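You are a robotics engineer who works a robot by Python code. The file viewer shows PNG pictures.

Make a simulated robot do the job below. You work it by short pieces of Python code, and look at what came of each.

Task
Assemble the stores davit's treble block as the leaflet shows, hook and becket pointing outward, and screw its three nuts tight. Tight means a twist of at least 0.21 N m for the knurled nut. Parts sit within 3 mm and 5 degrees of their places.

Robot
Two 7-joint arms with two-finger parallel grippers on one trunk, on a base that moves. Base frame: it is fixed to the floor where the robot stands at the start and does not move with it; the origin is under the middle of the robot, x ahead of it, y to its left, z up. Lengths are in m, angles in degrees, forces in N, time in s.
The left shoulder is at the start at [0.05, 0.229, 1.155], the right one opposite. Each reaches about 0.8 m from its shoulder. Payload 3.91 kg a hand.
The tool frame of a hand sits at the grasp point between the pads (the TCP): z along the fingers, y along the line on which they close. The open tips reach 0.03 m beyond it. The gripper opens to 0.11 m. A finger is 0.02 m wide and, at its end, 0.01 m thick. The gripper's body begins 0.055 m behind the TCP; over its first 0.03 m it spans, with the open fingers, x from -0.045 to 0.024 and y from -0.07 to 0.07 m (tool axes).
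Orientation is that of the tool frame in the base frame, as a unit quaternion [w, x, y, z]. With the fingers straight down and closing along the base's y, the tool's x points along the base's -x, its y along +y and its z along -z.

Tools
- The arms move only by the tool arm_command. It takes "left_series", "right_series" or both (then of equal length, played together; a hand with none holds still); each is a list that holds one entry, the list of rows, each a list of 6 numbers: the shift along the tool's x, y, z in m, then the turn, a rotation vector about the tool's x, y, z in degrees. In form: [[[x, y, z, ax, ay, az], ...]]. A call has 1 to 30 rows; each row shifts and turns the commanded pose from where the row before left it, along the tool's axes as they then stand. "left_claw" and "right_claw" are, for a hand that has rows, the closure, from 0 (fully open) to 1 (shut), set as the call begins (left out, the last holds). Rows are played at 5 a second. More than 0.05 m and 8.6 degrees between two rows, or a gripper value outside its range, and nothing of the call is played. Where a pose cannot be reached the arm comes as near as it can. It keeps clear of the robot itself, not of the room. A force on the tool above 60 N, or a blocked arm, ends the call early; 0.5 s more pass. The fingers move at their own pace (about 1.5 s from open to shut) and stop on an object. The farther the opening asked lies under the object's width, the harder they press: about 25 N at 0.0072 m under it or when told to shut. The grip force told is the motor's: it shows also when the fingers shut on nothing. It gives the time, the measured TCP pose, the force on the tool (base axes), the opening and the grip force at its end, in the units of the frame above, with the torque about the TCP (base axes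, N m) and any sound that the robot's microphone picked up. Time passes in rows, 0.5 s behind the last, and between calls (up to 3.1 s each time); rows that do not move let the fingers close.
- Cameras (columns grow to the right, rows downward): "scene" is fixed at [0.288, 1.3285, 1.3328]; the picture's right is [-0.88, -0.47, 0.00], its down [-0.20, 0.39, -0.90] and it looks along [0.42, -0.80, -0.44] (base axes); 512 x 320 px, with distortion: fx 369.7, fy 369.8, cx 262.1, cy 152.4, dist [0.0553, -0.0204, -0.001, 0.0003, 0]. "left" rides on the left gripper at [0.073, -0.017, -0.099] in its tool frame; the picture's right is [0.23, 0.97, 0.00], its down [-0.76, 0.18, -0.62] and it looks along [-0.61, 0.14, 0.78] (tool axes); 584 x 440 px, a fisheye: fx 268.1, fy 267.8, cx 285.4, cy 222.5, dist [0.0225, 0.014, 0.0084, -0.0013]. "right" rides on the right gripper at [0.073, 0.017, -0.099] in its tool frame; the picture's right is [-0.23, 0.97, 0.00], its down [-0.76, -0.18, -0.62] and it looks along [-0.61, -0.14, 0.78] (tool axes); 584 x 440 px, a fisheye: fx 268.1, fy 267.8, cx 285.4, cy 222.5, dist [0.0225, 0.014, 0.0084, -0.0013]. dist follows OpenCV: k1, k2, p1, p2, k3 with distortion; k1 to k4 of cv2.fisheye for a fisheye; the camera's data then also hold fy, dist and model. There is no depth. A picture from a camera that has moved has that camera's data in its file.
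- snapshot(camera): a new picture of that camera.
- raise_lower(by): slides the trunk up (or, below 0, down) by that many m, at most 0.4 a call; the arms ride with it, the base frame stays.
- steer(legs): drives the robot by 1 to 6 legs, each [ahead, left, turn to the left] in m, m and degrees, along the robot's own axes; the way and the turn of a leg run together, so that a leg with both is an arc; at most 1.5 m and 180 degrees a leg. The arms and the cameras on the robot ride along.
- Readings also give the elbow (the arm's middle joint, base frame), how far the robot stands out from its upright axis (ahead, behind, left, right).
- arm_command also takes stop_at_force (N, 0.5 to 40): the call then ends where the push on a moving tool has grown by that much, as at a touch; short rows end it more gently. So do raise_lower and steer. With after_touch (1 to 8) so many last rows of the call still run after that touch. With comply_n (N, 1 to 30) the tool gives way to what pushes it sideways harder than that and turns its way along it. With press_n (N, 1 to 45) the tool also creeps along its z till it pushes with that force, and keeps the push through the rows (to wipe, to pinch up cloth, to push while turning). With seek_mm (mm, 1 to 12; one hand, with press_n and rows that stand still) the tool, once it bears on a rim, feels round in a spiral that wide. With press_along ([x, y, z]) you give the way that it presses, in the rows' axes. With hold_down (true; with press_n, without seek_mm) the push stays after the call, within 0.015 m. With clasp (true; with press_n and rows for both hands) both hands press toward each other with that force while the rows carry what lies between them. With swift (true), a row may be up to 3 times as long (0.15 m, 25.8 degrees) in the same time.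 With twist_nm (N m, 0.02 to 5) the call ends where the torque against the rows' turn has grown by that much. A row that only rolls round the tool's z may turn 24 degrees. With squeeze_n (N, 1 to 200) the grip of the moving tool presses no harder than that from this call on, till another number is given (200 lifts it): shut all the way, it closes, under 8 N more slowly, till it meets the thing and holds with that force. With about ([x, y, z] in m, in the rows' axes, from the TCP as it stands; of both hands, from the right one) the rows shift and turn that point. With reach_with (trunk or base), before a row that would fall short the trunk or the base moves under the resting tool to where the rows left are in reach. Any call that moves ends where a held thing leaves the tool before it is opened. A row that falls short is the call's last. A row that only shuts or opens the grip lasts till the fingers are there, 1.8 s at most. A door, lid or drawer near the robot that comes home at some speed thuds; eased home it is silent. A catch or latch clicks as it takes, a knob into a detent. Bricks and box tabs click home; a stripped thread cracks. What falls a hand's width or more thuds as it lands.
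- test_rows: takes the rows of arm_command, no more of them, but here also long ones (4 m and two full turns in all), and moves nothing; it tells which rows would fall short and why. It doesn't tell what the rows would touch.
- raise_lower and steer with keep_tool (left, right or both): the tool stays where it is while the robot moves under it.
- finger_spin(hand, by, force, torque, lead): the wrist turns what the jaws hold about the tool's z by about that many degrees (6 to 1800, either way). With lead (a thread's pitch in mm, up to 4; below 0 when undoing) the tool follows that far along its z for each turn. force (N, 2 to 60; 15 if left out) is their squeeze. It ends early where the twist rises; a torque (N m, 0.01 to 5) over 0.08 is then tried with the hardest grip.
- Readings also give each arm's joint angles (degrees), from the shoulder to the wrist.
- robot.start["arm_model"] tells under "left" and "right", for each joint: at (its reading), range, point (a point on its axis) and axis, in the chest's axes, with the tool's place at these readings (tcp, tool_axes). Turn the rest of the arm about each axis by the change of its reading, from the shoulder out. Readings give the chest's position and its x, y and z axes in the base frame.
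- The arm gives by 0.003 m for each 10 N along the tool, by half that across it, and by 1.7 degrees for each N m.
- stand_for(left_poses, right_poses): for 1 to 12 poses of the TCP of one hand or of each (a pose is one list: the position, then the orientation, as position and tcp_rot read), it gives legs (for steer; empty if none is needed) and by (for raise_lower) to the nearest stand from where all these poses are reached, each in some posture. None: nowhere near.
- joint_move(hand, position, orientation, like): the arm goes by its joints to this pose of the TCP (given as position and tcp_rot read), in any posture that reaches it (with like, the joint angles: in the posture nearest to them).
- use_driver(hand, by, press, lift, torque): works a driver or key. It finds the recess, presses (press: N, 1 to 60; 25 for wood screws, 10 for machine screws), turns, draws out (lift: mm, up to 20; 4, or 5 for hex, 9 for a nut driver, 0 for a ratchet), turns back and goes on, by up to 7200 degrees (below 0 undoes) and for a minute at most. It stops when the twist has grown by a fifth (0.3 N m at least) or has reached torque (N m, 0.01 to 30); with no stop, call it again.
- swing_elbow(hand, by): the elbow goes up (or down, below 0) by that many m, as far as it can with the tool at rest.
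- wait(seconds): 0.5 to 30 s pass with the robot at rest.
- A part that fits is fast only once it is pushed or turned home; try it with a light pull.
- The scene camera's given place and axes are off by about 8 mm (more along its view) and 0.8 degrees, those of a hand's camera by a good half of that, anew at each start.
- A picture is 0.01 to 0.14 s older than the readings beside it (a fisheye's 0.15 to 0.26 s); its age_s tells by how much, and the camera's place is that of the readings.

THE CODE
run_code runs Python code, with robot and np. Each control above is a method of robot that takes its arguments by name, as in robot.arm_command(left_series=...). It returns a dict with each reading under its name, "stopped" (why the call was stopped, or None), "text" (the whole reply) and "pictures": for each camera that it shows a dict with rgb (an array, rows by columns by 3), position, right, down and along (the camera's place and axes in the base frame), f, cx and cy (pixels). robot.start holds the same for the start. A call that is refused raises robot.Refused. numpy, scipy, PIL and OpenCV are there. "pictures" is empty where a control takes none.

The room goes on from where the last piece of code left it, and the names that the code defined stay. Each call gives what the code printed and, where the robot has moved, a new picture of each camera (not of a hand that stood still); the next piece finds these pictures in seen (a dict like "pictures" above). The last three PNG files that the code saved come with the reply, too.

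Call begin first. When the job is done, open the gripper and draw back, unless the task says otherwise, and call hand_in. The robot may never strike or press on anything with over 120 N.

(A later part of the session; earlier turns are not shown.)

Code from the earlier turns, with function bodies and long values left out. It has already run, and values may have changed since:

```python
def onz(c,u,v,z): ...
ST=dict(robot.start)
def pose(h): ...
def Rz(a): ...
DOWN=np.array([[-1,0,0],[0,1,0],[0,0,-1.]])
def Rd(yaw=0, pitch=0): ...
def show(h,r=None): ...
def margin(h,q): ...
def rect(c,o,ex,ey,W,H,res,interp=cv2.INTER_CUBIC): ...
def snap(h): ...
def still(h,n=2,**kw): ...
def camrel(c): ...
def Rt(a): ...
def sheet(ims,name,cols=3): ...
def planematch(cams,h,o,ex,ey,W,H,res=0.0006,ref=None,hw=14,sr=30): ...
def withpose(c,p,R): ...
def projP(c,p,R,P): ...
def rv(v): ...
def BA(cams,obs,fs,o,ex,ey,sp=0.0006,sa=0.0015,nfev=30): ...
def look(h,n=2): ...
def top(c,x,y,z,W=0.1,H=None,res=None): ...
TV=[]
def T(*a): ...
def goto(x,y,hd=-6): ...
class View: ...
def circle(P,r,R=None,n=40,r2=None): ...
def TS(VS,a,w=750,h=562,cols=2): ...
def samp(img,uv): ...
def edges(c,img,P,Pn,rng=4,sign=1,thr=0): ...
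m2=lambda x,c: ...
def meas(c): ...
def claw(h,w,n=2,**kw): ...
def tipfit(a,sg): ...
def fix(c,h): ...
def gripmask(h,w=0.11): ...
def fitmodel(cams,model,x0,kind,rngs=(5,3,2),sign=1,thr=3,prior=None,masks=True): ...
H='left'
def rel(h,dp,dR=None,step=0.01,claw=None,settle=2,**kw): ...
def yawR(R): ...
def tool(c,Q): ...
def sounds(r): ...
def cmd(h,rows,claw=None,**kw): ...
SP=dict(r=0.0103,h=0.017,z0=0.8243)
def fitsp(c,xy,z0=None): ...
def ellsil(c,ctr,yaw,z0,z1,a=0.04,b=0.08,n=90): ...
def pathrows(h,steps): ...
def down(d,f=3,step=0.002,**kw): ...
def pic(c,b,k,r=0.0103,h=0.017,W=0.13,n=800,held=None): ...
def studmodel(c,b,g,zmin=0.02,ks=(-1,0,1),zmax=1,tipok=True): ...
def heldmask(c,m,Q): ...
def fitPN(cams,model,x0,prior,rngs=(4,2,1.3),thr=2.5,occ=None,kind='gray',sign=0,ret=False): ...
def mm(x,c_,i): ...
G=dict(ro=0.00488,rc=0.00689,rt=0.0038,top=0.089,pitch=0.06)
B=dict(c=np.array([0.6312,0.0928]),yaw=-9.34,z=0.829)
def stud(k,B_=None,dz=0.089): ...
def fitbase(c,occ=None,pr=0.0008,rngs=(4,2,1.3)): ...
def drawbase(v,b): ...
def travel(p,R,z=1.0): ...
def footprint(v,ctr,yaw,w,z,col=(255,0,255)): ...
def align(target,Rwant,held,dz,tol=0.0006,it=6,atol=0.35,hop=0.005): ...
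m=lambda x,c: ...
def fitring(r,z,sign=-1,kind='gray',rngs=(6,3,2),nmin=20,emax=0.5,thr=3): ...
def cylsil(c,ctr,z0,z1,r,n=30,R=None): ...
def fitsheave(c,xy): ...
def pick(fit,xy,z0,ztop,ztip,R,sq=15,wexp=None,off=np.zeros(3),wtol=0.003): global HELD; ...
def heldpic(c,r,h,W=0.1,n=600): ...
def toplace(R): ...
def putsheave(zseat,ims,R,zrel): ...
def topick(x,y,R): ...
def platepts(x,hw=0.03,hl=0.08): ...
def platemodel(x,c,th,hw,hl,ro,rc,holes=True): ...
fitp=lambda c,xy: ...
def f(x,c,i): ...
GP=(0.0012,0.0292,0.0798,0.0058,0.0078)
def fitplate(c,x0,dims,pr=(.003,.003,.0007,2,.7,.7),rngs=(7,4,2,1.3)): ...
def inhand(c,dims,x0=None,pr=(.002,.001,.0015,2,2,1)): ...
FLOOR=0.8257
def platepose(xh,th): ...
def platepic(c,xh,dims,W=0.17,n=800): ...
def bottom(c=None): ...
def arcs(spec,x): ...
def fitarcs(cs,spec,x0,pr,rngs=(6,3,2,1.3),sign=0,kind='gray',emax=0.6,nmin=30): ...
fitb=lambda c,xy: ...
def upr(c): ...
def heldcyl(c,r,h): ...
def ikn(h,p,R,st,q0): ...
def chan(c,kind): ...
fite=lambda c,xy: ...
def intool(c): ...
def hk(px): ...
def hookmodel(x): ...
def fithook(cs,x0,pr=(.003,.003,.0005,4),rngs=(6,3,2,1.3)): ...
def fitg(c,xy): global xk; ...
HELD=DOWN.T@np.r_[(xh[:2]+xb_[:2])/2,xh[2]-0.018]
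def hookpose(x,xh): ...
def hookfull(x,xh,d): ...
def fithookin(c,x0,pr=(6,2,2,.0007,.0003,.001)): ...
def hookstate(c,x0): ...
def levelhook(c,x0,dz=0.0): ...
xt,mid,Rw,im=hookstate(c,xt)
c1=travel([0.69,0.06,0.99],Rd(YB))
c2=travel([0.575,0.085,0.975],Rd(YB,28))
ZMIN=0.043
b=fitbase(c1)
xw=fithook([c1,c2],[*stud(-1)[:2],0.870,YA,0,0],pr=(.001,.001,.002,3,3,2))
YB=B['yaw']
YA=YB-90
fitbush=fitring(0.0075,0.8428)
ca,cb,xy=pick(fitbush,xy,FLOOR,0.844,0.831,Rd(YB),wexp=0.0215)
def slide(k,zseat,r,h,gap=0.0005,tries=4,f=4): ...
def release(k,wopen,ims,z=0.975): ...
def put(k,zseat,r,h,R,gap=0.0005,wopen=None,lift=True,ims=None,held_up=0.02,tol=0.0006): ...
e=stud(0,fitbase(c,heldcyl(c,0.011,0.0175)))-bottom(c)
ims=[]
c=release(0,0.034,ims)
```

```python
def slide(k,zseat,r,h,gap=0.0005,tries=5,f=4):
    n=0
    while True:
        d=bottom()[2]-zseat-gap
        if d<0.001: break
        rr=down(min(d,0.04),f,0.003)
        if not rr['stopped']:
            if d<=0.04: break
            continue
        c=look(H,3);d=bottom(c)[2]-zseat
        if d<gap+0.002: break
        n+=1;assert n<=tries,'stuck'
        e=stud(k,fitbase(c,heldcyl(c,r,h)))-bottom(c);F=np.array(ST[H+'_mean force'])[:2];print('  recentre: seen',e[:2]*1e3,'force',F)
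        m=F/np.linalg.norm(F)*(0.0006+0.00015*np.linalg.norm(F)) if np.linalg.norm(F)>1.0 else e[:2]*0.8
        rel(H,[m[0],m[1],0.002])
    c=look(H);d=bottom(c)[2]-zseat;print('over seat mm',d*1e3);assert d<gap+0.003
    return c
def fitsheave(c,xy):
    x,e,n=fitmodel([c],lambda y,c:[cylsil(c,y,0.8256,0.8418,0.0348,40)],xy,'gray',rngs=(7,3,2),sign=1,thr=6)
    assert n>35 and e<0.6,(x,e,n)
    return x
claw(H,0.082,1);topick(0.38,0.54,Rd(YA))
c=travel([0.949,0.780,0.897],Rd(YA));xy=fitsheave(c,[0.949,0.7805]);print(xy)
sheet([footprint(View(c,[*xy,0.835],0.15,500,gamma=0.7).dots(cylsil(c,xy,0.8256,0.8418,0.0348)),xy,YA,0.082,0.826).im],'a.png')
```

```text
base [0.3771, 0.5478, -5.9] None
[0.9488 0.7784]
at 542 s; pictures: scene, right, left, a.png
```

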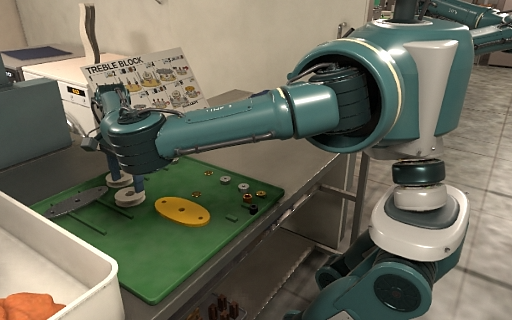

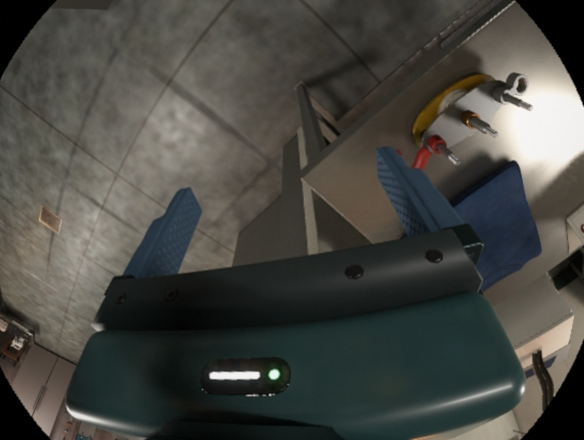

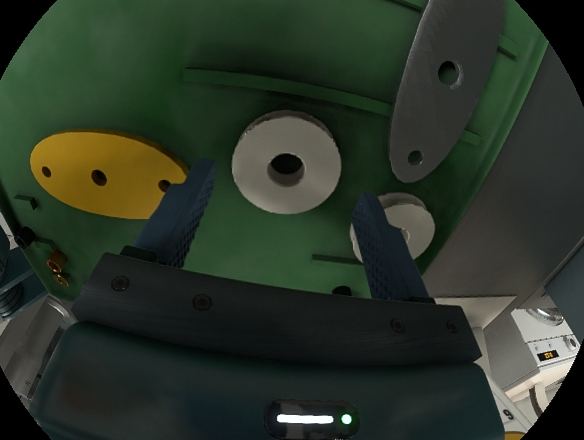

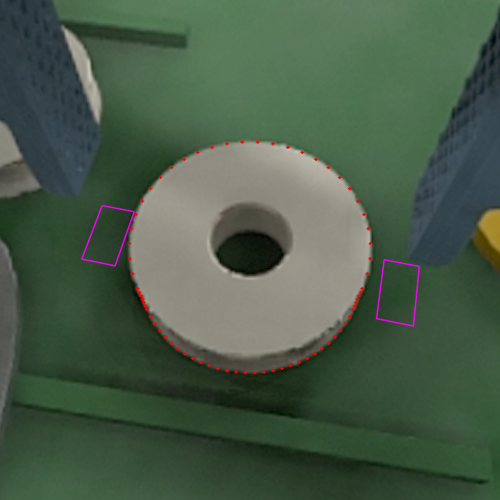

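```python
ca,cb,xy=pick(fitsheave,xy,0.8256,0.8418,0.8266,Rd(YA),wexp=0.069)
rel(H,[0,0,0.05]);c=look(H,0)
def sheave_inhand(c):
    d=upr(c);h0=DOWN@HELD
    x,e,n=fitmodel([d],lambda y,c:[cylsil(c,y[:2],y[2],y[2]+0.0162,0.0348,40)],h0,'gray',rngs=(4,2),sign=1,thr=5,prior=[.001,.0005,.001]);print('in hand',h0*1e3,x*1e3,e,n)
    return DOWN.T@x
h2=sheave_inhand(c);HELD=(HELD+h2)/2
toplace(Rd(YA));ims=[]
try: c=putsheave(0.8525,ims,Rd(YA),0.853)
finally: sheet(ims,'a.png')
```

```text
err mm [ -0.7  -0.4 -19.5] deg [ 0.07  0.05 -0.09]
  err mm [ 0.5 -0.5  0.4] deg [-0.05  0.18 -0.17]
left p [0.9498 0.7804 0.8554] yaw -98.92 z [ 0.0015  0.0013 -1.    ] F [0.3, -0.1, 0.5] T [0.02, 0.0, 0.01] w 0.082 gf 0.1 t 545.7 
in hand [-1.2293  0.2559 29.6549]
left p [0.9499 0.7803 0.8555] yaw -98.92 z [ 0.0015  0.0013 -1.    ] F [-0.2, 0.0, 0.3] T [0.02, 0.0, 0.01] w 0.0683 gf 14.6 t 548.8 
in hand [  1.2293   0.     -29.6549] [  0.6896   0.1023 -29.2383] 0.11 72
base [0.2794, 0.2089, -5.6] None
  err mm [  1.2   2.2 -12.1] deg [-0.06 -0.11  0.07]
  err mm [ 0.  -0.  -0.4] deg [-0.06 -0.11  0.09]
left p [0.6332 0.0913 0.9302] yaw -99.24 z [-0.0026  0.003  -1.    ] F [0.4, -0.3, -0.7] T [0.0, 0.01, -0.05] w 0.0683 gf 14.5 t 563.6 
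left p [0.6324 0.0901 0.9074] yaw -99.24 z [-0.0013  0.0015 -1.    ] F [0.1, 0.3, -0.4] T [-0.04, -0.03, 0.02] w 0.0683 gf 14.1 t 565.6 
  err mm [-0.2  1.4 -2.5] deg [-0.06 -0.03  0.08]
  err mm [ 0.1 -0.6  0.4] deg [-0.02 -0.11  0.09]
  err mm [-0.9  0.   0.8] deg [-0.06 -0.1   0.04]
  err mm [ 0.5 -0.6 -1.1] deg [-0.08 -0.15  0.03]
  err mm [-0.   0.1 -0.2] deg [-0.07 -0.14  0.06]
left p [0.6324 0.0923 0.8817] yaw -99.24 z [-0.0013  0.0015 -1.    ] F [-0.8, 0.5, 2.1] T [0.03, -0.06, 0.0] w 0.0683 gf 14.3 t 572.6 
bottom at [0.6323 0.0912 0.8521] TCP [0.6325 0.0922 0.8816]
at 573 s; pictures: scene, right, left, a.png
```

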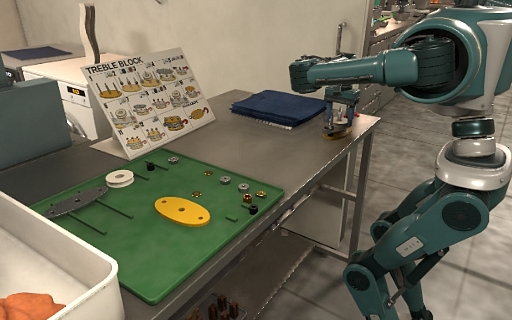

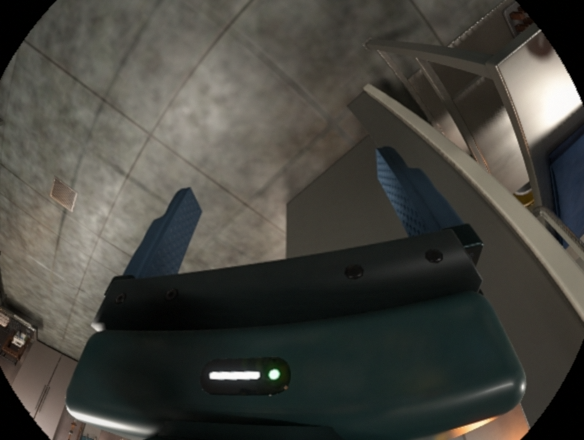

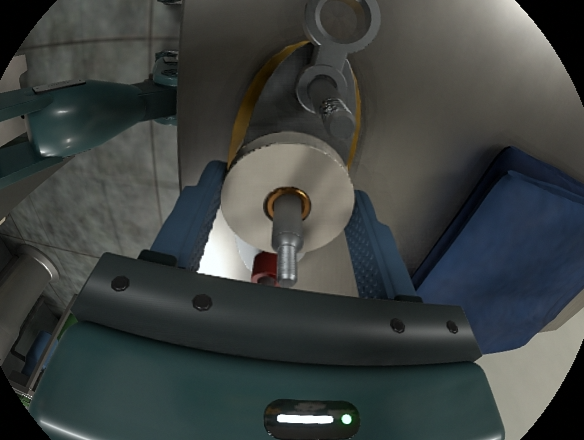

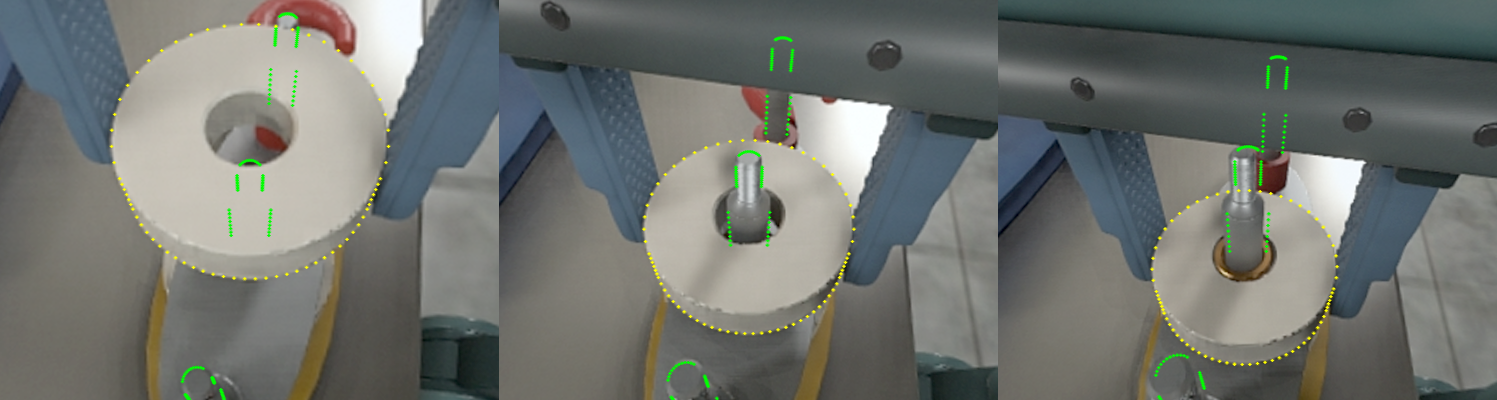

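```python
claw(H,0.082,6);rel(H,[0,0,0.10],step=0.015);claw(H,0.11,1)
def survey(views=None,pr=0.002):
    global YB,YA
    cs=[]
    for dp,yw,pi in views or [([-0.0,0.0,0.975],YA,0),([0.0,0.0,0.975],YB-45,0),([-0.015,0.0,0.975],YB,8)]:
        cs.append(travel([B['c'][0]+dp[0],B['c'][1]+dp[1],dp[2]],Rd(yw,pi)))
    def f(x,c_,i):
        d=x[4+3*i:7+3*i];return studmodel(c_,dict(c=x[:2]+d[:2],yaw=x[2],z=x[3]+d[2]),G,ZMIN)
    x,e,n=fitPN(cs,f,[*B['c'],B['yaw'],B['z']]+[0]*(3*len(cs)),[pr,pr,1,0.0005]+[0.0004]*(3*len(cs)),rngs=(6,3,2,1.3))
    print('survey',x[:4],e,n,(x[4:]*1e3).round(1));B['c']=x[:2];B['yaw']=x[2];YB=x[2];YA=YB-90
    return cs,[View(c_,stud(0,None,0.06),0.17,500,H=0.13,gamma=0.65).dots(f(x,c_,i)[0],(0,255,0)).im for i,c_ in enumerate(cs)]
cs,ims=survey();sheet(ims,'a.png')
```

```text
survey [ 0.6315  0.0921 -8.7268  0.8292] 0.21 380 [ 0.1 -0.2  0.  -0.1 -0.1  0.  -0.   0.3  0.1]
at 586 s; pictures: scene, left, a.png
```

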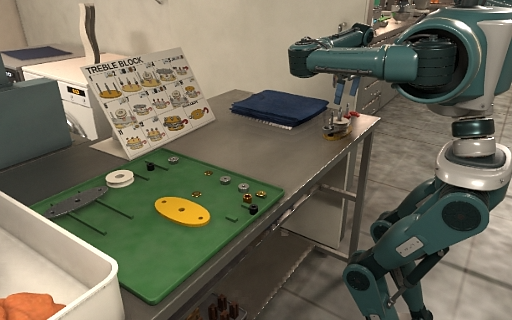

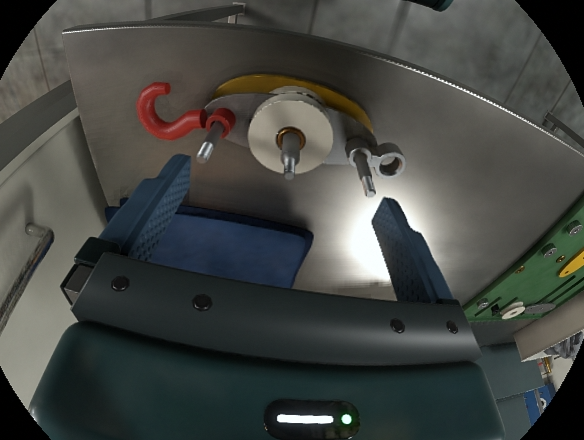

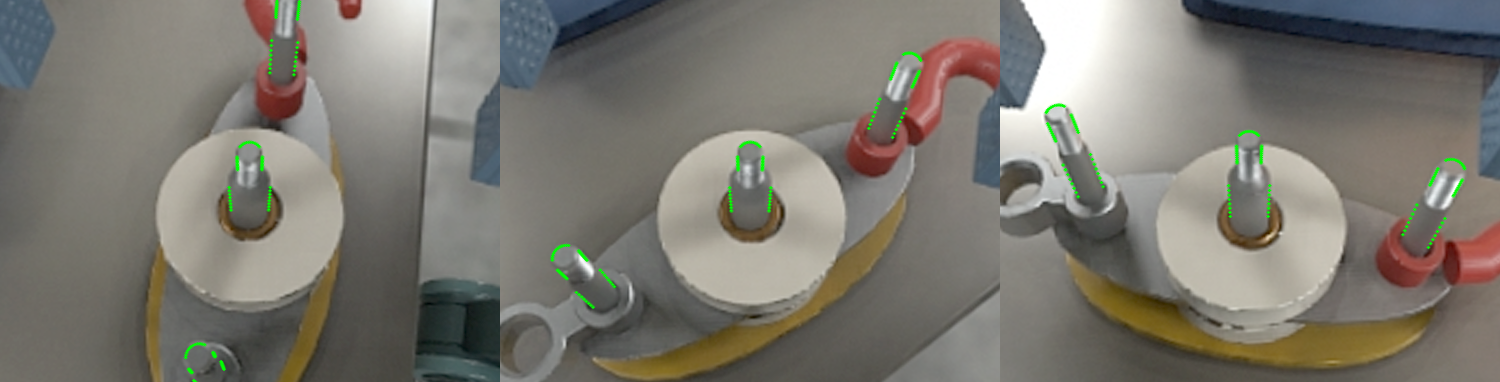

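```python
topick(0.41,0.66,Rd(-96));claw(H,0.076,1)
c1=travel([1.035,0.80,0.96],Rd(-96));c2=travel([1.04,0.855,0.91],Rd(-96));print(ST['left_elbow'],ST['left_joint angles'])
x,e,n_=fitPN([c1,c2],lambda x,c,i:platemodel(x,c,*GP),[1.040,0.855,0.838,-96,0,0],[.004,.004,.002,3,1,1],rngs=(9,6,3,2,1.3));print(x,e,n_);xp=x
sheet([footprint(View(c,x[:3],0.2,600,gamma=0.6).dots(platemodel(x,c,*GP)[0]),x,x[3],0.076,0.83).im for c in(c1,c2)],'a.png')
```

```text
base [0.4151, 0.6633, -6.0] None
[0.773, 0.9923, 1.1109] [80.1, 30.0, -79.9, 56.2, 79.6, -89.4, -64.8]
[  1.0404   0.8558   0.8387 -96.0896   0.7066  -0.1317] 0.33 271
at 601 s; pictures: scene, right, left, a.png
```

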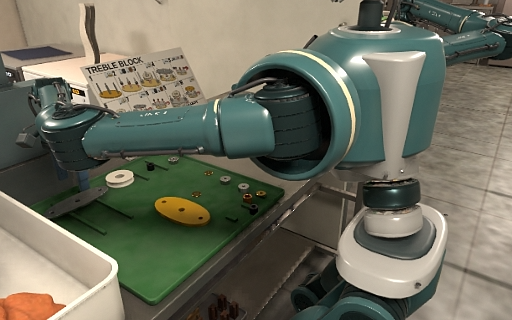

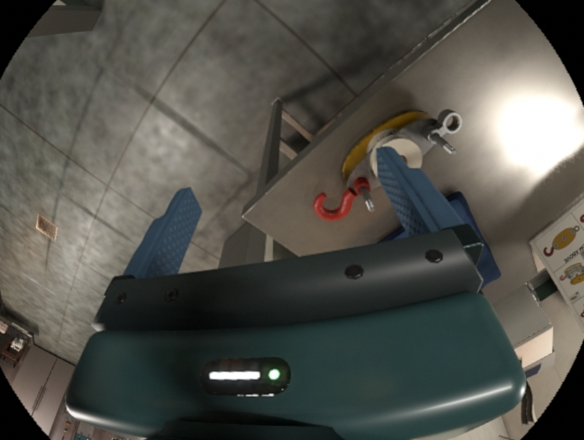

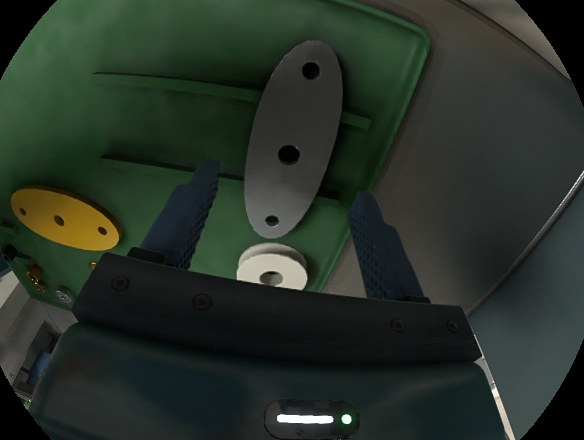

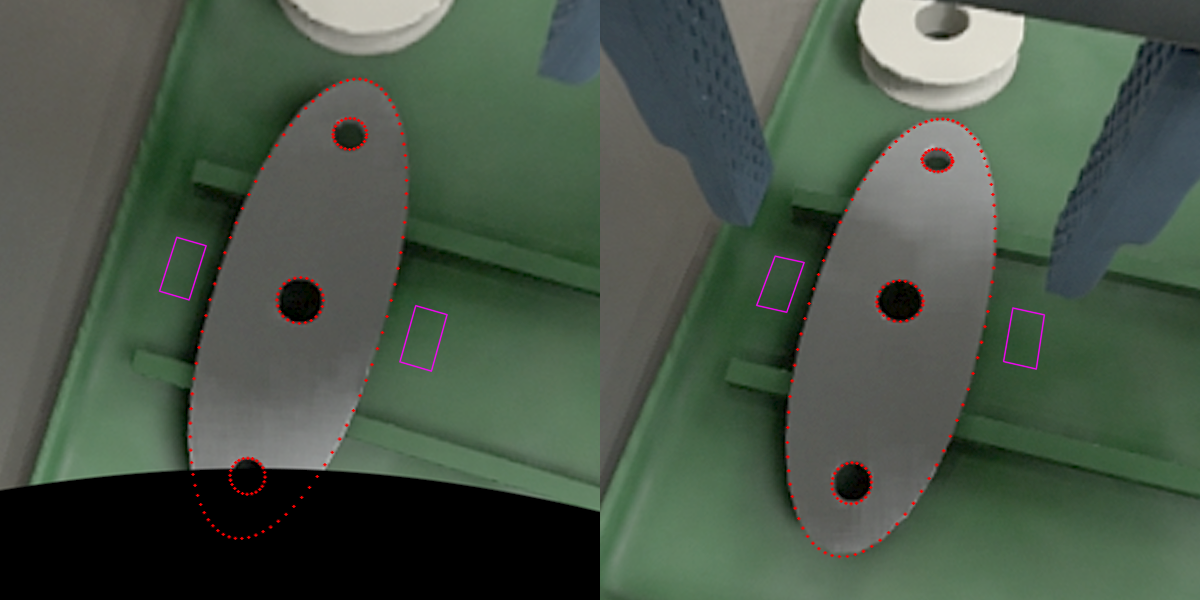

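```python
xp[4]=0;xp[5]=0
fitp=lambda c,xy:fitplate(c,np.r_[xy,xp[2:]],GP,pr=(.003,.003,.0004,1,.4,.4))[:2]
Rg=Rd(xp[3])
ca,cb,xy=pick(fitp,xp[:2],0.8345,0.840,0.831,Rg,sq=25,wexp=0.0575)
rel(H,[0,0,0.04]);c=look(H,0);show(H)
xh,d=inhand(c,GP,[*(DOWN@HELD+[0,0,0.004]),0,0,0])
HELD,Rp=platepose(xh,0.004);Rw=Rz(YA)@Rp.T@DOWN
toplace(Rw)
travel(stud(0)+[0,0,HELD[2]+0.025],Rw)
xh2,d=inhand(look(H,0),GP,xh);xh=(xh+xh2)/2;HELD,Rp=platepose(xh,0.004);Rw=Rz(YA)@Rp.T@DOWN
c,t=align(lambda c:stud(0),Rw,HELD,0.006,tol=0.0006,atol=0.4)
sheet([platepic(c,xh,GP,n=700)],'a.png')
```

```text
plate [  1.0404   0.8555   0.8384 -96.1344   0.3517  -0.0224] 0.38 159
  err mm [  0.8   1.3 -37.8] deg [-0.38  0.24  0.19]
  plate [  1.0401   0.8555   0.8384 -96.0223   0.3354   0.0046] 0.39 150
  err mm [-0.2 -0.1 -1.1] deg [-0.16 -0.14  0.11]
left p [1.042  0.8562 0.8568] yaw -96.16 z [-0.0027  0.003  -1.    ] F [0.6, 0.0, 0.5] T [0.01, 0.0, -0.01] w 0.0765 gf 0.1 t 604.6 
  plate [  1.0414   0.856    0.8384 -96.1122   0.1836   0.0065] 0.31 126
in hand [-0.2307  0.347  22.8324]
left p [1.042  0.8561 0.8569] yaw -96.16 z [-0.0027  0.003  -1.    ] F [-0.1, 0.4, -0.4] T [0.0, -0.01, -0.03] w 0.0575 gf 24.9 t 607.5 
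left p [1.0415 0.8564 0.8996] yaw -96.16 z [-0.0027  0.003  -1.    ] F [0.0, -0.1, -4.0] T [0.01, 0.0, 0.02] w 0.0575 gf 25.3 t 609.0 
  plate [ 0.0003  0.0001 -0.0191  0.179   0.1534  0.4781] 0.36 114
base [0.2792, 0.2124, -6.2] None
  plate [ 0.0002  0.0001 -0.0188  0.0775  0.059   0.7246] 0.26 118
  err mm [ -0.6   1.  -17.3] deg [0.03 0.16 0.05]
  err mm [2.3 0.5 0.2] deg [-0.01  0.15  0.08]
  err mm [-1.4  0.4 -0.6] deg [0.06 0.16 0.07]
  err mm [-0.4 -0.5 -0.2] deg [-0.01  0.15  0.06]
  err mm [-0.4 -0.3 -0.2] deg [-0.01  0.15  0.05]
at 624 s; pictures: scene, right, left, a.png
```

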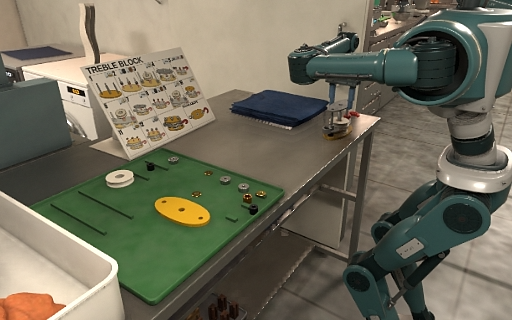

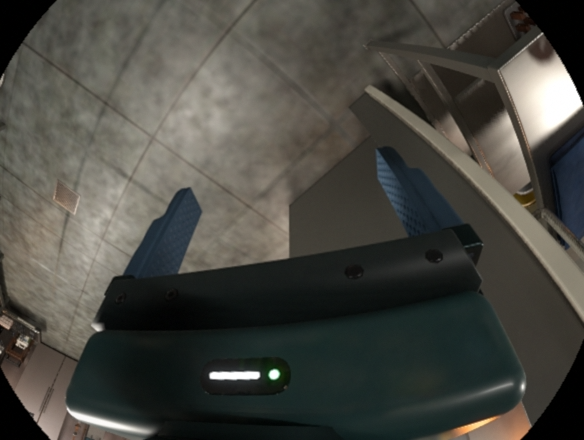

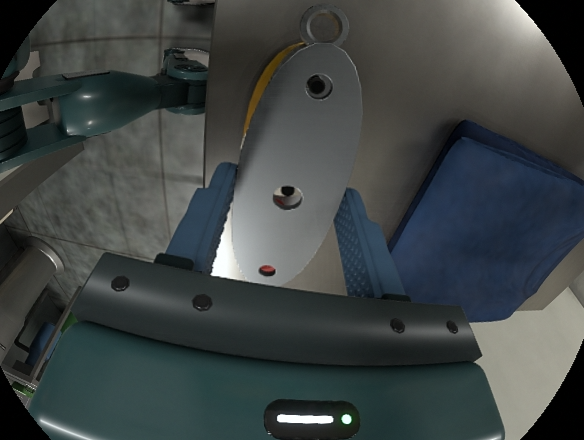

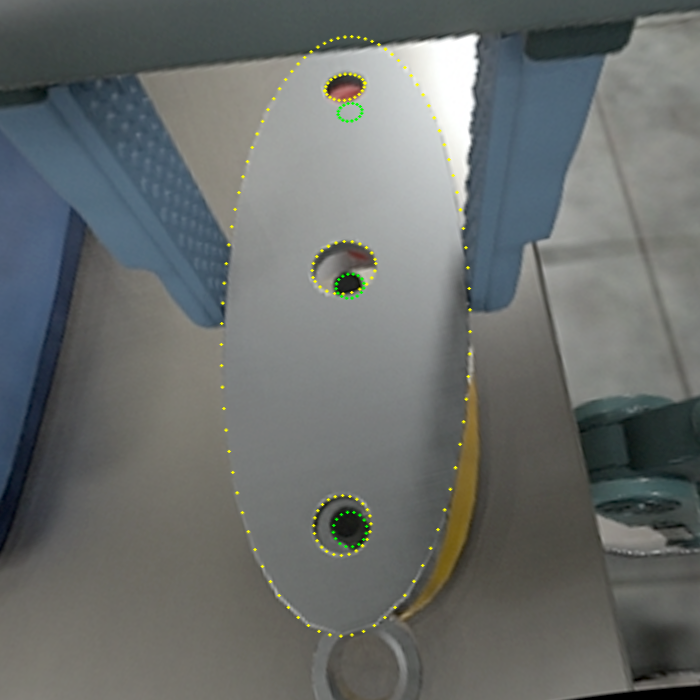

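```python
r=down(0.016,3);assert not r['stopped']
r=down(bottom()[2]-0.875,4,0.002);c=look(H,3);print(bottom(c),ST['left_mean force'])
sheet([platepic(c,xh,GP,n=500)],'a.png')
```

```text
left p [0.6331 0.092  0.9322] yaw -98.92 z [-0.0069  0.002  -1.    ] F [0.9, 0.1, -2.5] T [-0.02, 0.03, 0.02] w 0.0575 gf 24.6 t 626.3 
!! stopped in row 8 (left hand): the force on the tool changed by as much as was asked; the commanded pose now lies on the row's line, as far along as the tool got
left p [0.6325 0.093  0.9202] yaw -98.92 z [-0.0087 -0.0022 -1.    ] F [0.5, -0.5, -2.9] T [-0.02, 0.0, -0.01] w 0.0575 gf 24.6 t 628.4 STOP:stopped in row 8 (left hand): the force on the tool changed by as much as was asked; the commanded pose now lies on the row's line, as far along as the tool got
[0.6319 0.0928 0.8966] [0.27, -2.01, -2.76]
at 629 s; pictures: scene, left, a.png
```

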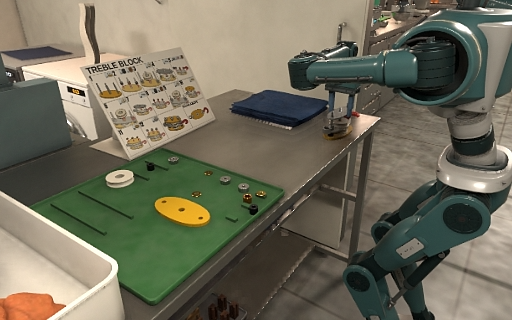

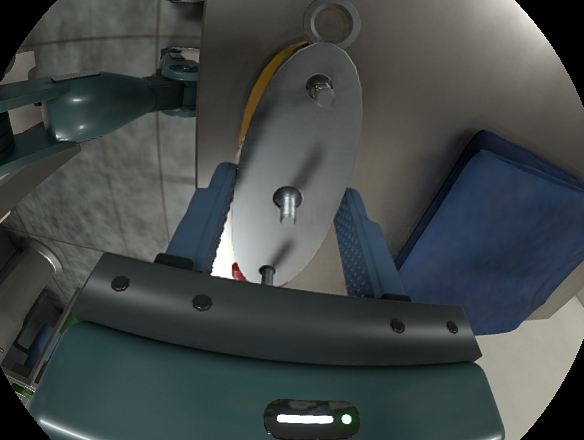

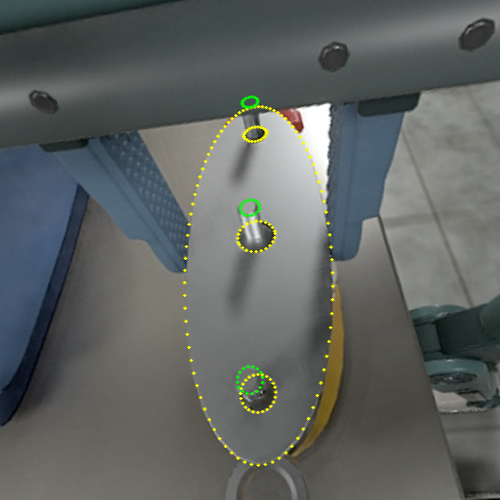

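```python
def slideplate(zt,f=4,tries=4):
    for i in range(tries):
        F=np.array(ST.get(H+'_mean force',[0,0,0]))[:2]
        if np.linalg.norm(F)>1.0:
            m=F/np.linalg.norm(F)*(0.0005+0.00015*np.linalg.norm(F));rel(H,[m[0],m[1],0.001])
        r=down(bottom()[2]-zt,f,0.002);c=look(H,3);print(bottom(c),ST['left_mean force'])
        if bottom(c)[2]<zt+0.002: return c
    raise Exception('stuck')
c=slideplate(0.875)
claw(H,0.084,6);rel(H,[0,0,0.09],step=0.015);claw(H,0.11,1)
ZMIN=0.051
cs,ims=survey([([0.0,0.0,0.975],YA,0),([0.045,0.0,0.985],YB,0),([-0.07,0.01,0.97],YB,35)])
xg=fitPN(cs,lambda x,c,i:platemodel(x,c,*GP),[*B['c'],0.875,YA,0,0],(.001,.001,.003,1,1,1),rngs=(4,2,1.3));print(xg)
sheet([View(cs[2],stud(-0.4,None,0.035),0.27,1200,H=0.11,gamma=0.7).im],'a.png')
```

```text
left p [0.6322 0.0932 0.899 ] yaw -98.92 z [-0.0087 -0.0022 -1.    ] F [0.5, 0.1, -2.6] T [-0.02, 0.0, 0.03] w 0.0575 gf 24.5 t 632.3 
[0.6315 0.0919 0.8762] [0.05, -0.15, -2.88]
survey [ 0.6318  0.0919 -8.693   0.8296] 0.27 336 [-0.4 -0.2  0.4  0.4  0.4  0.1 -0.  -0.2 -0.1]
(array([  0.6322,   0.0919,   0.8758, -98.2422,  -0.4383,  -0.3048]), 0.43, 410)
at 646 s; pictures: scene, left, a.png
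```

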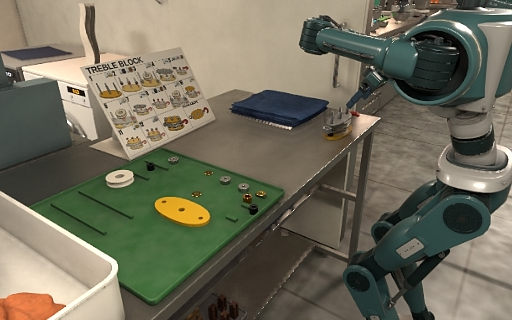

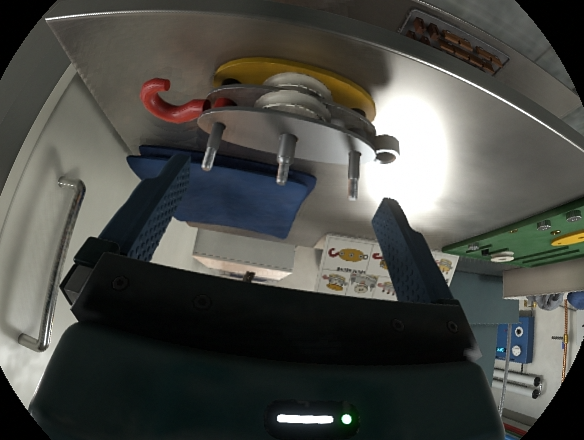

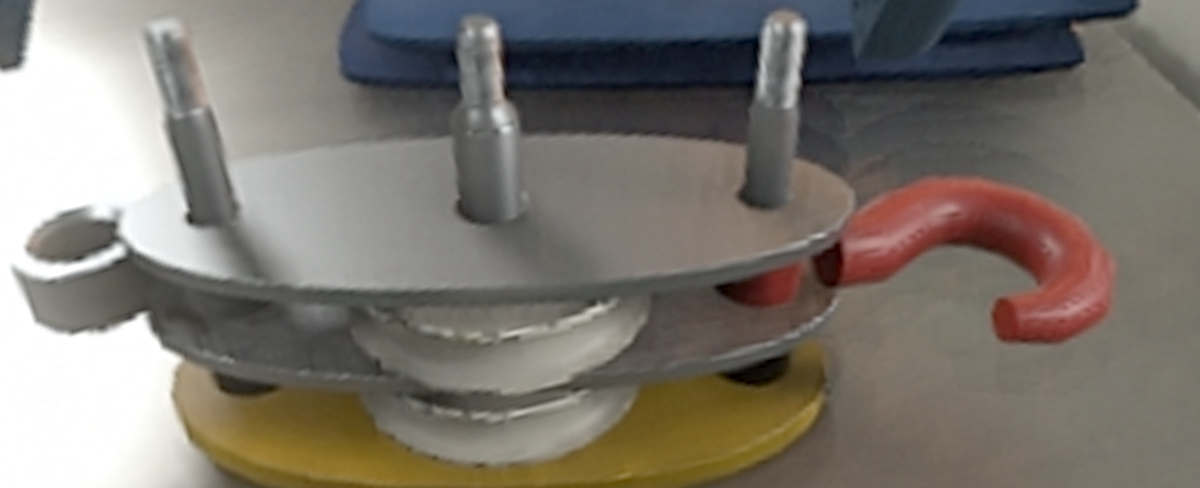

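```python
B['z']=0.829;SP['z0']=0.8252
claw(H,0.032,1);travel([0.66,0.2,1.0],Rd(YB))
c=travel([0.652,0.685,0.897],Rd(YB));xy=fitsp(c,[0.6513,0.685]);print(xy,ST['left_joint angles'])
fitbush=fitring(0.0075,0.8418)
v=View(c,[0.668,0.67,0.83],0.14,800,gamma=0.6,up=[1,0,0]);footprint(v,xy,YB,0.032,0.832);v.dots(cylsil(c,xy,0.8252,0.8422,0.0103));footprint(v,[0.6875,0.652],YB-50,0.032,0.832,(0,255,255));sheet([v.im],'a.png')
```

```text
[0.6499 0.6845] [78.6, 97.0, -92.6, 106.6, 87.1, -76.4, 7.5]
at 656 s; pictures: scene, left, a.png
```

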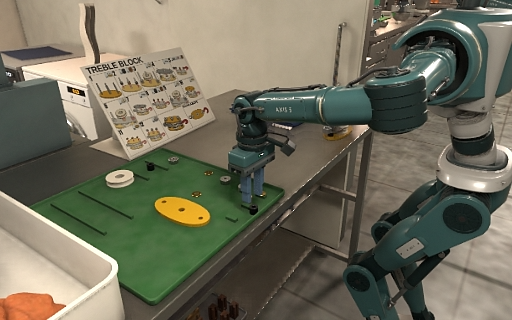

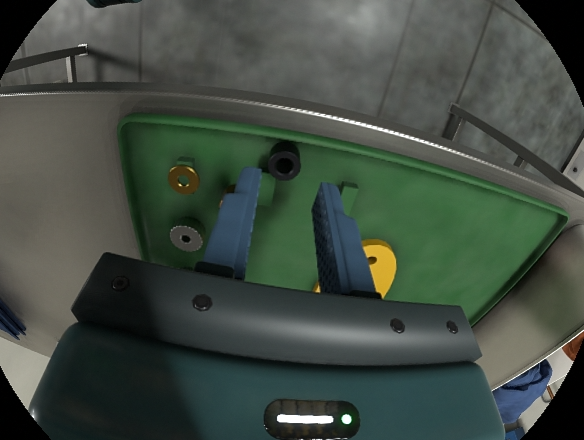

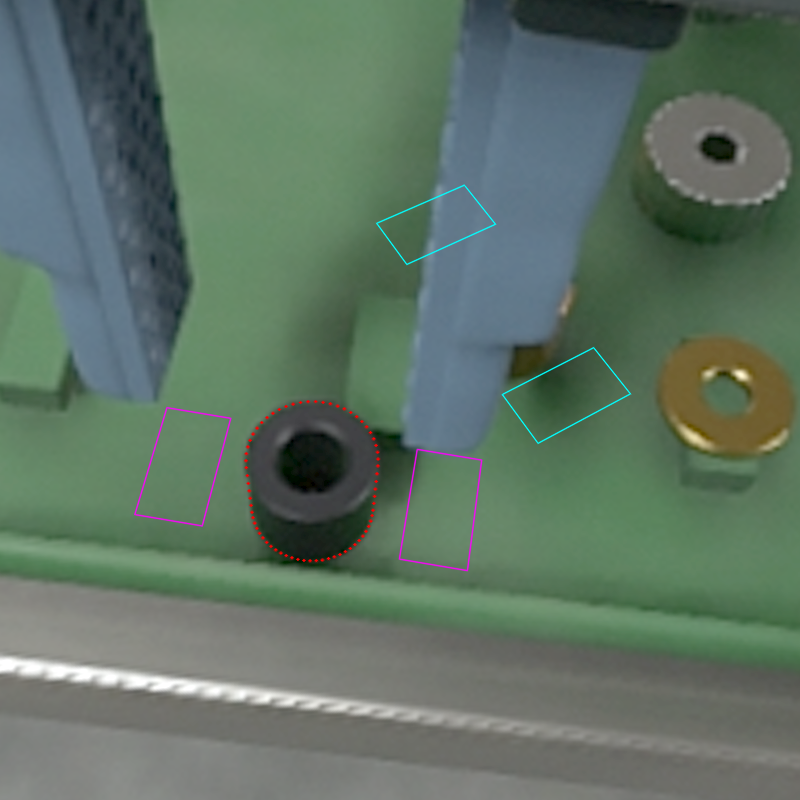

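```python
ims=[]
ca,cb,xy=pick(fitsp,xy,FLOOR,0.843,0.833,Rd(YB),wexp=0.02)
rel(H,[0,0,0.04])
try: c=put(-1,0.8755,0.0103,0.017,Rd(YB),wopen=0.032,ims=ims)
finally: sheet(ims,'a.png')
```

```text
err mm [ -1.3  -2.1 -20.2] deg [-0.16 -0.05 -0.04]
  err mm [0.6 0.6 0.9] deg [-0.2  -0.16  0.  ]
left p [0.6501 0.6845 0.8613] yaw -8.60 z [-0.0018  0.0021 -1.    ] F [-0.6, 1.1, 0.6] T [0.0, 0.0, 0.0] w 0.0315 gf 0.1 t 658.4 
in hand [-0.2268  0.1314 36.1755]
left p [0.6501 0.6857 0.8621] yaw -8.60 z [ 0.0002  0.002  -1.    ] F [0.0, -0.5, 0.2] T [-0.07, 0.01, 0.02] w 0.0202 gf 13.3 t 661.5 
  err mm [  0.8   0.7 -15.5] deg [-0.18  0.01 -0.03]
  err mm [0.2 1.8 0.2] deg [-0.14 -0.04 -0.03]
  err mm [0.  0.8 0.9] deg [-0.19 -0.03 -0.04]
  err mm [ 0.5 -0.1 -0. ] deg [-0.17 -0.01 -0.03]
left p [0.623  0.0325 0.9439] yaw -8.60 z [ 0.0002  0.002  -1.    ] F [0.1, 0.9, 0.0] T [0.0, -0.01, -0.01] w 0.0201 gf 13.4 t 675.3 
left p [0.6227 0.032  0.9132] yaw -8.60 z [ 0.0002  0.002  -1.    ] F [0.1, -0.2, 2.4] T [0.01, -0.03, 0.01] w 0.0201 gf 13.2 t 677.8 
over seat mm 1.3543628308334554
{'c': array([0.6324, 0.0915]), 'yaw': np.float64(-8.76), 'z': np.float64(0.8288444757407313), 'e': 0.26, 'n': 106}
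at 681 s; pictures: scene, left, a.png
```

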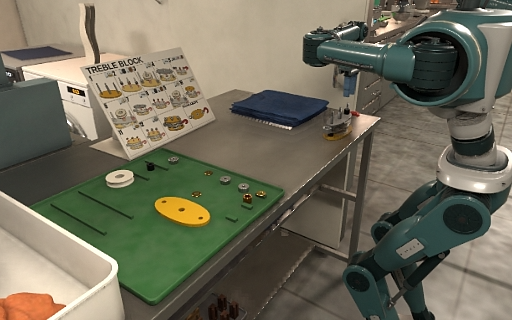

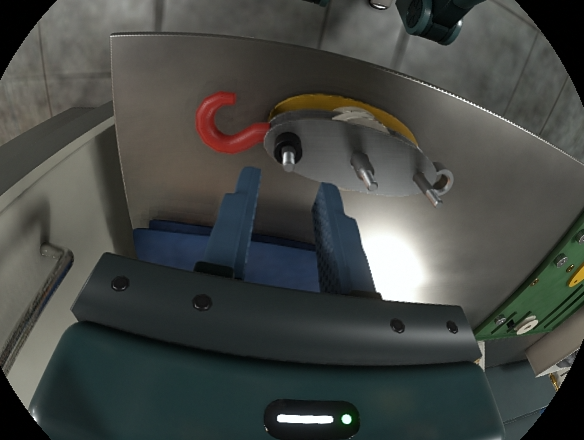

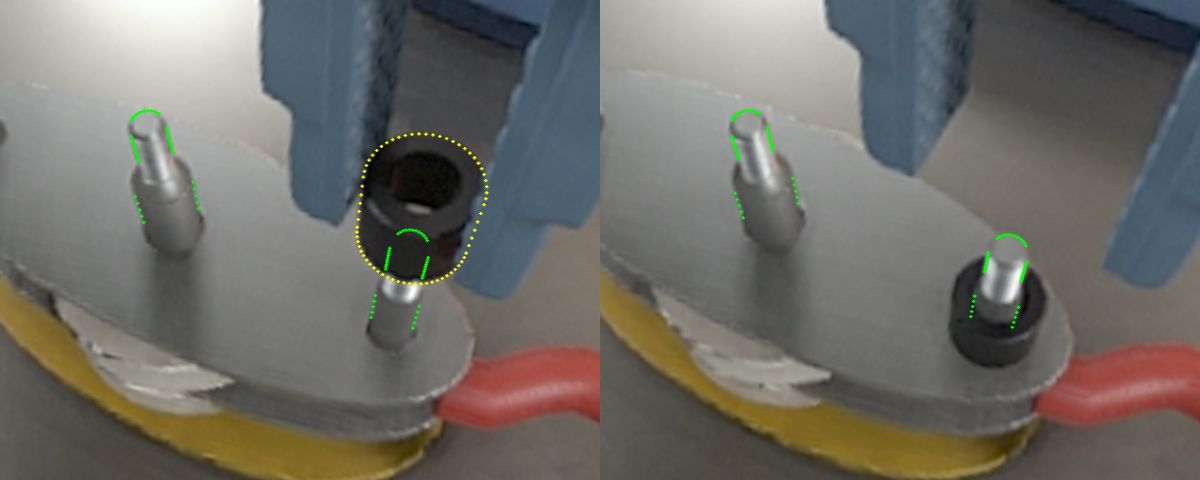

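```python
claw(H,0.034,1);travel([0.68,0.3,1.0],Rd(-70))
c=travel([0.6875,0.652,0.897],Rd(-90));xy=fitbush(c,[0.6870,0.6515]);print(xy,ST['left_joint angles'])
ims=[footprint(View(c,[*xy,0.835],0.1,480,gamma=0.7).circ([*xy,0.8418],0.0075),xy,-90,0.034,0.832).im]
try:
    ca,cb,xy=pick(fitbush,xy,FLOOR,0.844,0.833,Rd(-90),wexp=0.0215)
    rel(H,[0,0,0.04])
    c=put(0,0.8755,0.011,0.0175,Rd(YB),wopen=0.034,ims=ims)
finally: sheet(ims,'a.png')
```

```text
[0.6867 0.65  ] [70.3, 89.4, -82.8, 104.5, 86.7, -78.1, -68.0]
  err mm [  0.1  -2.1 -19.3] deg [-0.03 -0.18 -0.31]
  err mm [ 0.2 -0.3  1. ] deg [-0.   -0.24  0.17]
left p [0.6869 0.6514 0.8617] yaw -90.16 z [-0.0042  0.0014 -1.    ] F [-0.1, 0.1, 0.9] T [0.02, 0.03, -0.03] w 0.0338 gf 0.0 t 694.1 
in hand [-0.5012 -1.2208 35.7221]
left p [0.6869 0.6513 0.8616] yaw -90.16 z [-0.0042  0.0014 -1.    ] F [0.1, -0.8, 0.0] T [-0.01, -0.04, 0.0] w 0.0204 gf 14.8 t 697.2 
  err mm [ -0.6  -1.1 -13.8] deg [ 0.21 -0.09  0.02]
  err mm [-0.9  0.1 -0.4] deg [ 0.19 -0.05  0.05]
  err mm [-0.4 -0.1 -0. ] deg [ 0.19 -0.04  0.05]
left p [0.6321 0.0939 0.9436] yaw -8.72 z [-0.0021 -0.0018 -1.    ] F [-0.5, 0.6, 0.3] T [-0.02, -0.01, 0.0] w 0.0204 gf 14.8 t 709.2 
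left p [0.6314 0.0923 0.913 ] yaw -8.60 z [-0.0021 -0.0018 -1.    ] F [-0.7, 0.0, -0.4] T [0.0, -0.02, -0.06] w 0.0204 gf 14.9 t 711.8 
over seat mm 1.1591091149631971
{'c': array([0.6321, 0.0922]), 'yaw': np.float64(-8.76), 'z': np.float64(0.8292146061808833), 'e': 0.46, 'n': 115}
at 715 s; pictures: scene, left, a.png
```

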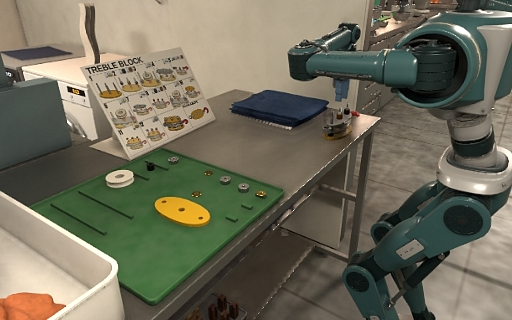

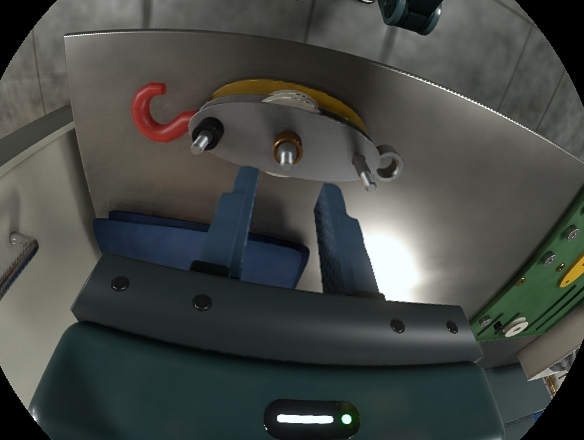

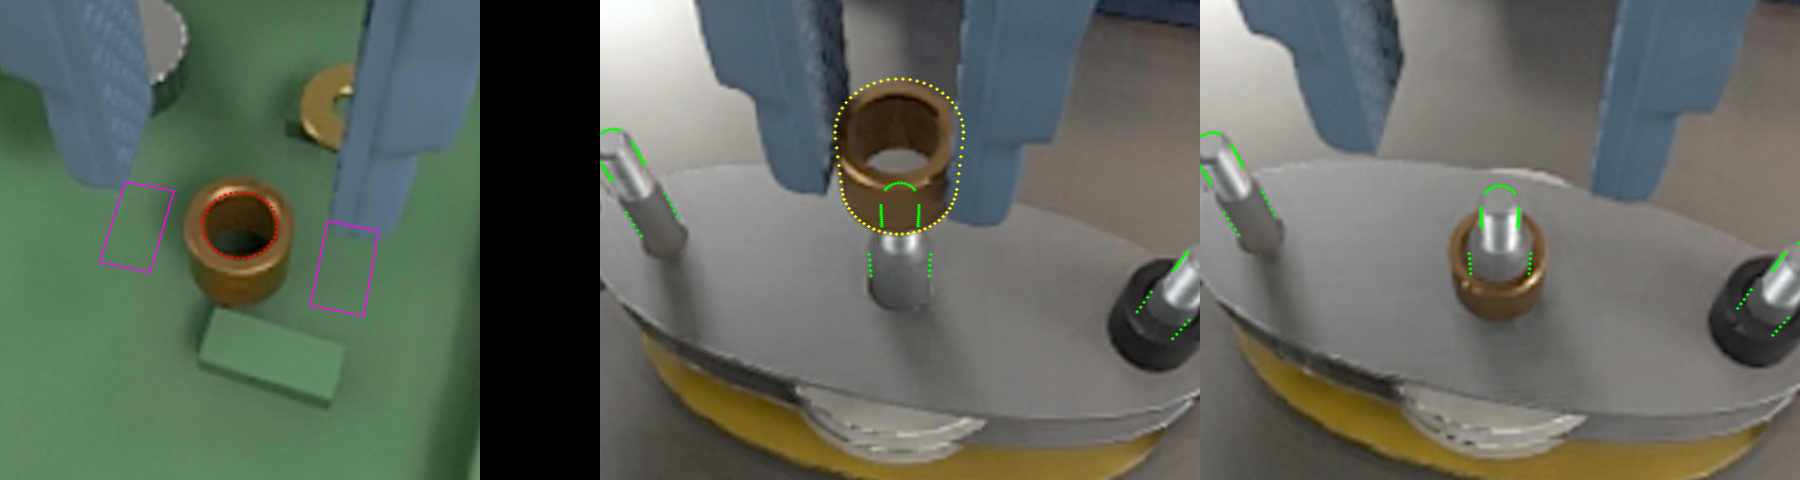

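```python
B['c']=np.array([0.6320,0.0919])
xy=onz(fix(TV[0]['raw'],'left'),290,224,0.842)[:2];print(xy)
claw(H,0.032,1);topick(0.39,0.45,Rd(-96))
c=travel([xy[0],xy[1],0.897],Rd(-96));xy=fitsp(c,xy);print(xy,ST['left_joint angles'])
ims=[footprint(View(c,[*xy,0.835],0.1,480,gamma=0.6).dots(cylsil(c,xy,0.8252,0.8422,0.0103)),xy,-96,0.032,0.832).im]
try:
    ca,cb,xy=pick(fitsp,xy,FLOOR,0.843,0.833,Rd(-96),wexp=0.02)
    rel(H,[0,0,0.04]);toplace(Rd(YB))
    c=put(1,0.875,0.0103,0.017,Rd(YB),wopen=0.032,ims=ims)
finally: sheet(ims,'a.png')
```

```text
[1.0125 0.6348]
base [0.3885, 0.4529, -6.4] None
[1.0171 0.6358] [78.5, 29.1, -79.1, 55.4, 78.7, -88.8, -64.2]
  err mm [  2.9  -0.  -22. ] deg [-0.26 -0.15  0.13]
  err mm [ 1.2 -0.   0.5] deg [0.23 0.06 0.13]
  err mm [ 0.3 -1.  -0.5] deg [0.25 0.08 0.07]
  err mm [-0.1  0.5  1. ] deg [0.26 0.08 0.15]
left p [1.0177 0.6344 0.8608] yaw -96.08 z [ 0.0012 -0.0043 -1.    ] F [-0.3, 0.3, 0.6] T [0.03, 0.0, -0.05] w 0.0325 gf 0.0 t 731.3 
in hand [ 0.6506  0.0868 35.0104]
left p [1.0177 0.6342 0.8612] yaw -96.16 z [ 0.0012 -0.0043 -1.    ] F [-0.2, 0.6, 0.5] T [0.02, 0.0, 0.0] w 0.0197 gf 14.9 t 734.4 
base [0.28, 0.2199, -6.0] None
  err mm [ -0.9  -1.8 -15.4] deg [-0.12 -0.23  0.03]
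  err mm [0.5 0.2 0.4] deg [-0.06 -0.11  0.07]
left p [0.6405 0.1526 0.9435] yaw -8.72 z [-0.0018  0.0021 -1.    ] F [0.5, -0.2, -0.4] T [-0.05, 0.02, -0.02] w 0.0197 gf 14.4 t 749.6 
!! stopped in row 11 (left hand): the force on the tool changed by as much as was asked; the commanded pose now lies on the row's line, as far along as the tool got
left p [0.6402 0.1514 0.9123] yaw -8.72 z [-0.004   0.0003 -1.    ] F [0.8, -0.7, 0.4] T [-0.01, -0.01, 0.02] w 0.0191 gf 14.0 t 752.6 STOP:stopped in row 11 (left hand): the force on the tool changed by as much as was asked; the commanded pose now lies on the row's line, as far along as the tool got
over seat mm 1.9173456943154532
{'c': array([0.6321, 0.0919]), 'yaw': np.float64(-8.67), 'z': np.float64(0.8294409042456681), 'e': 0.2, 'n': 109}
at 757 s; pictures: scene, right, left, a.png
```

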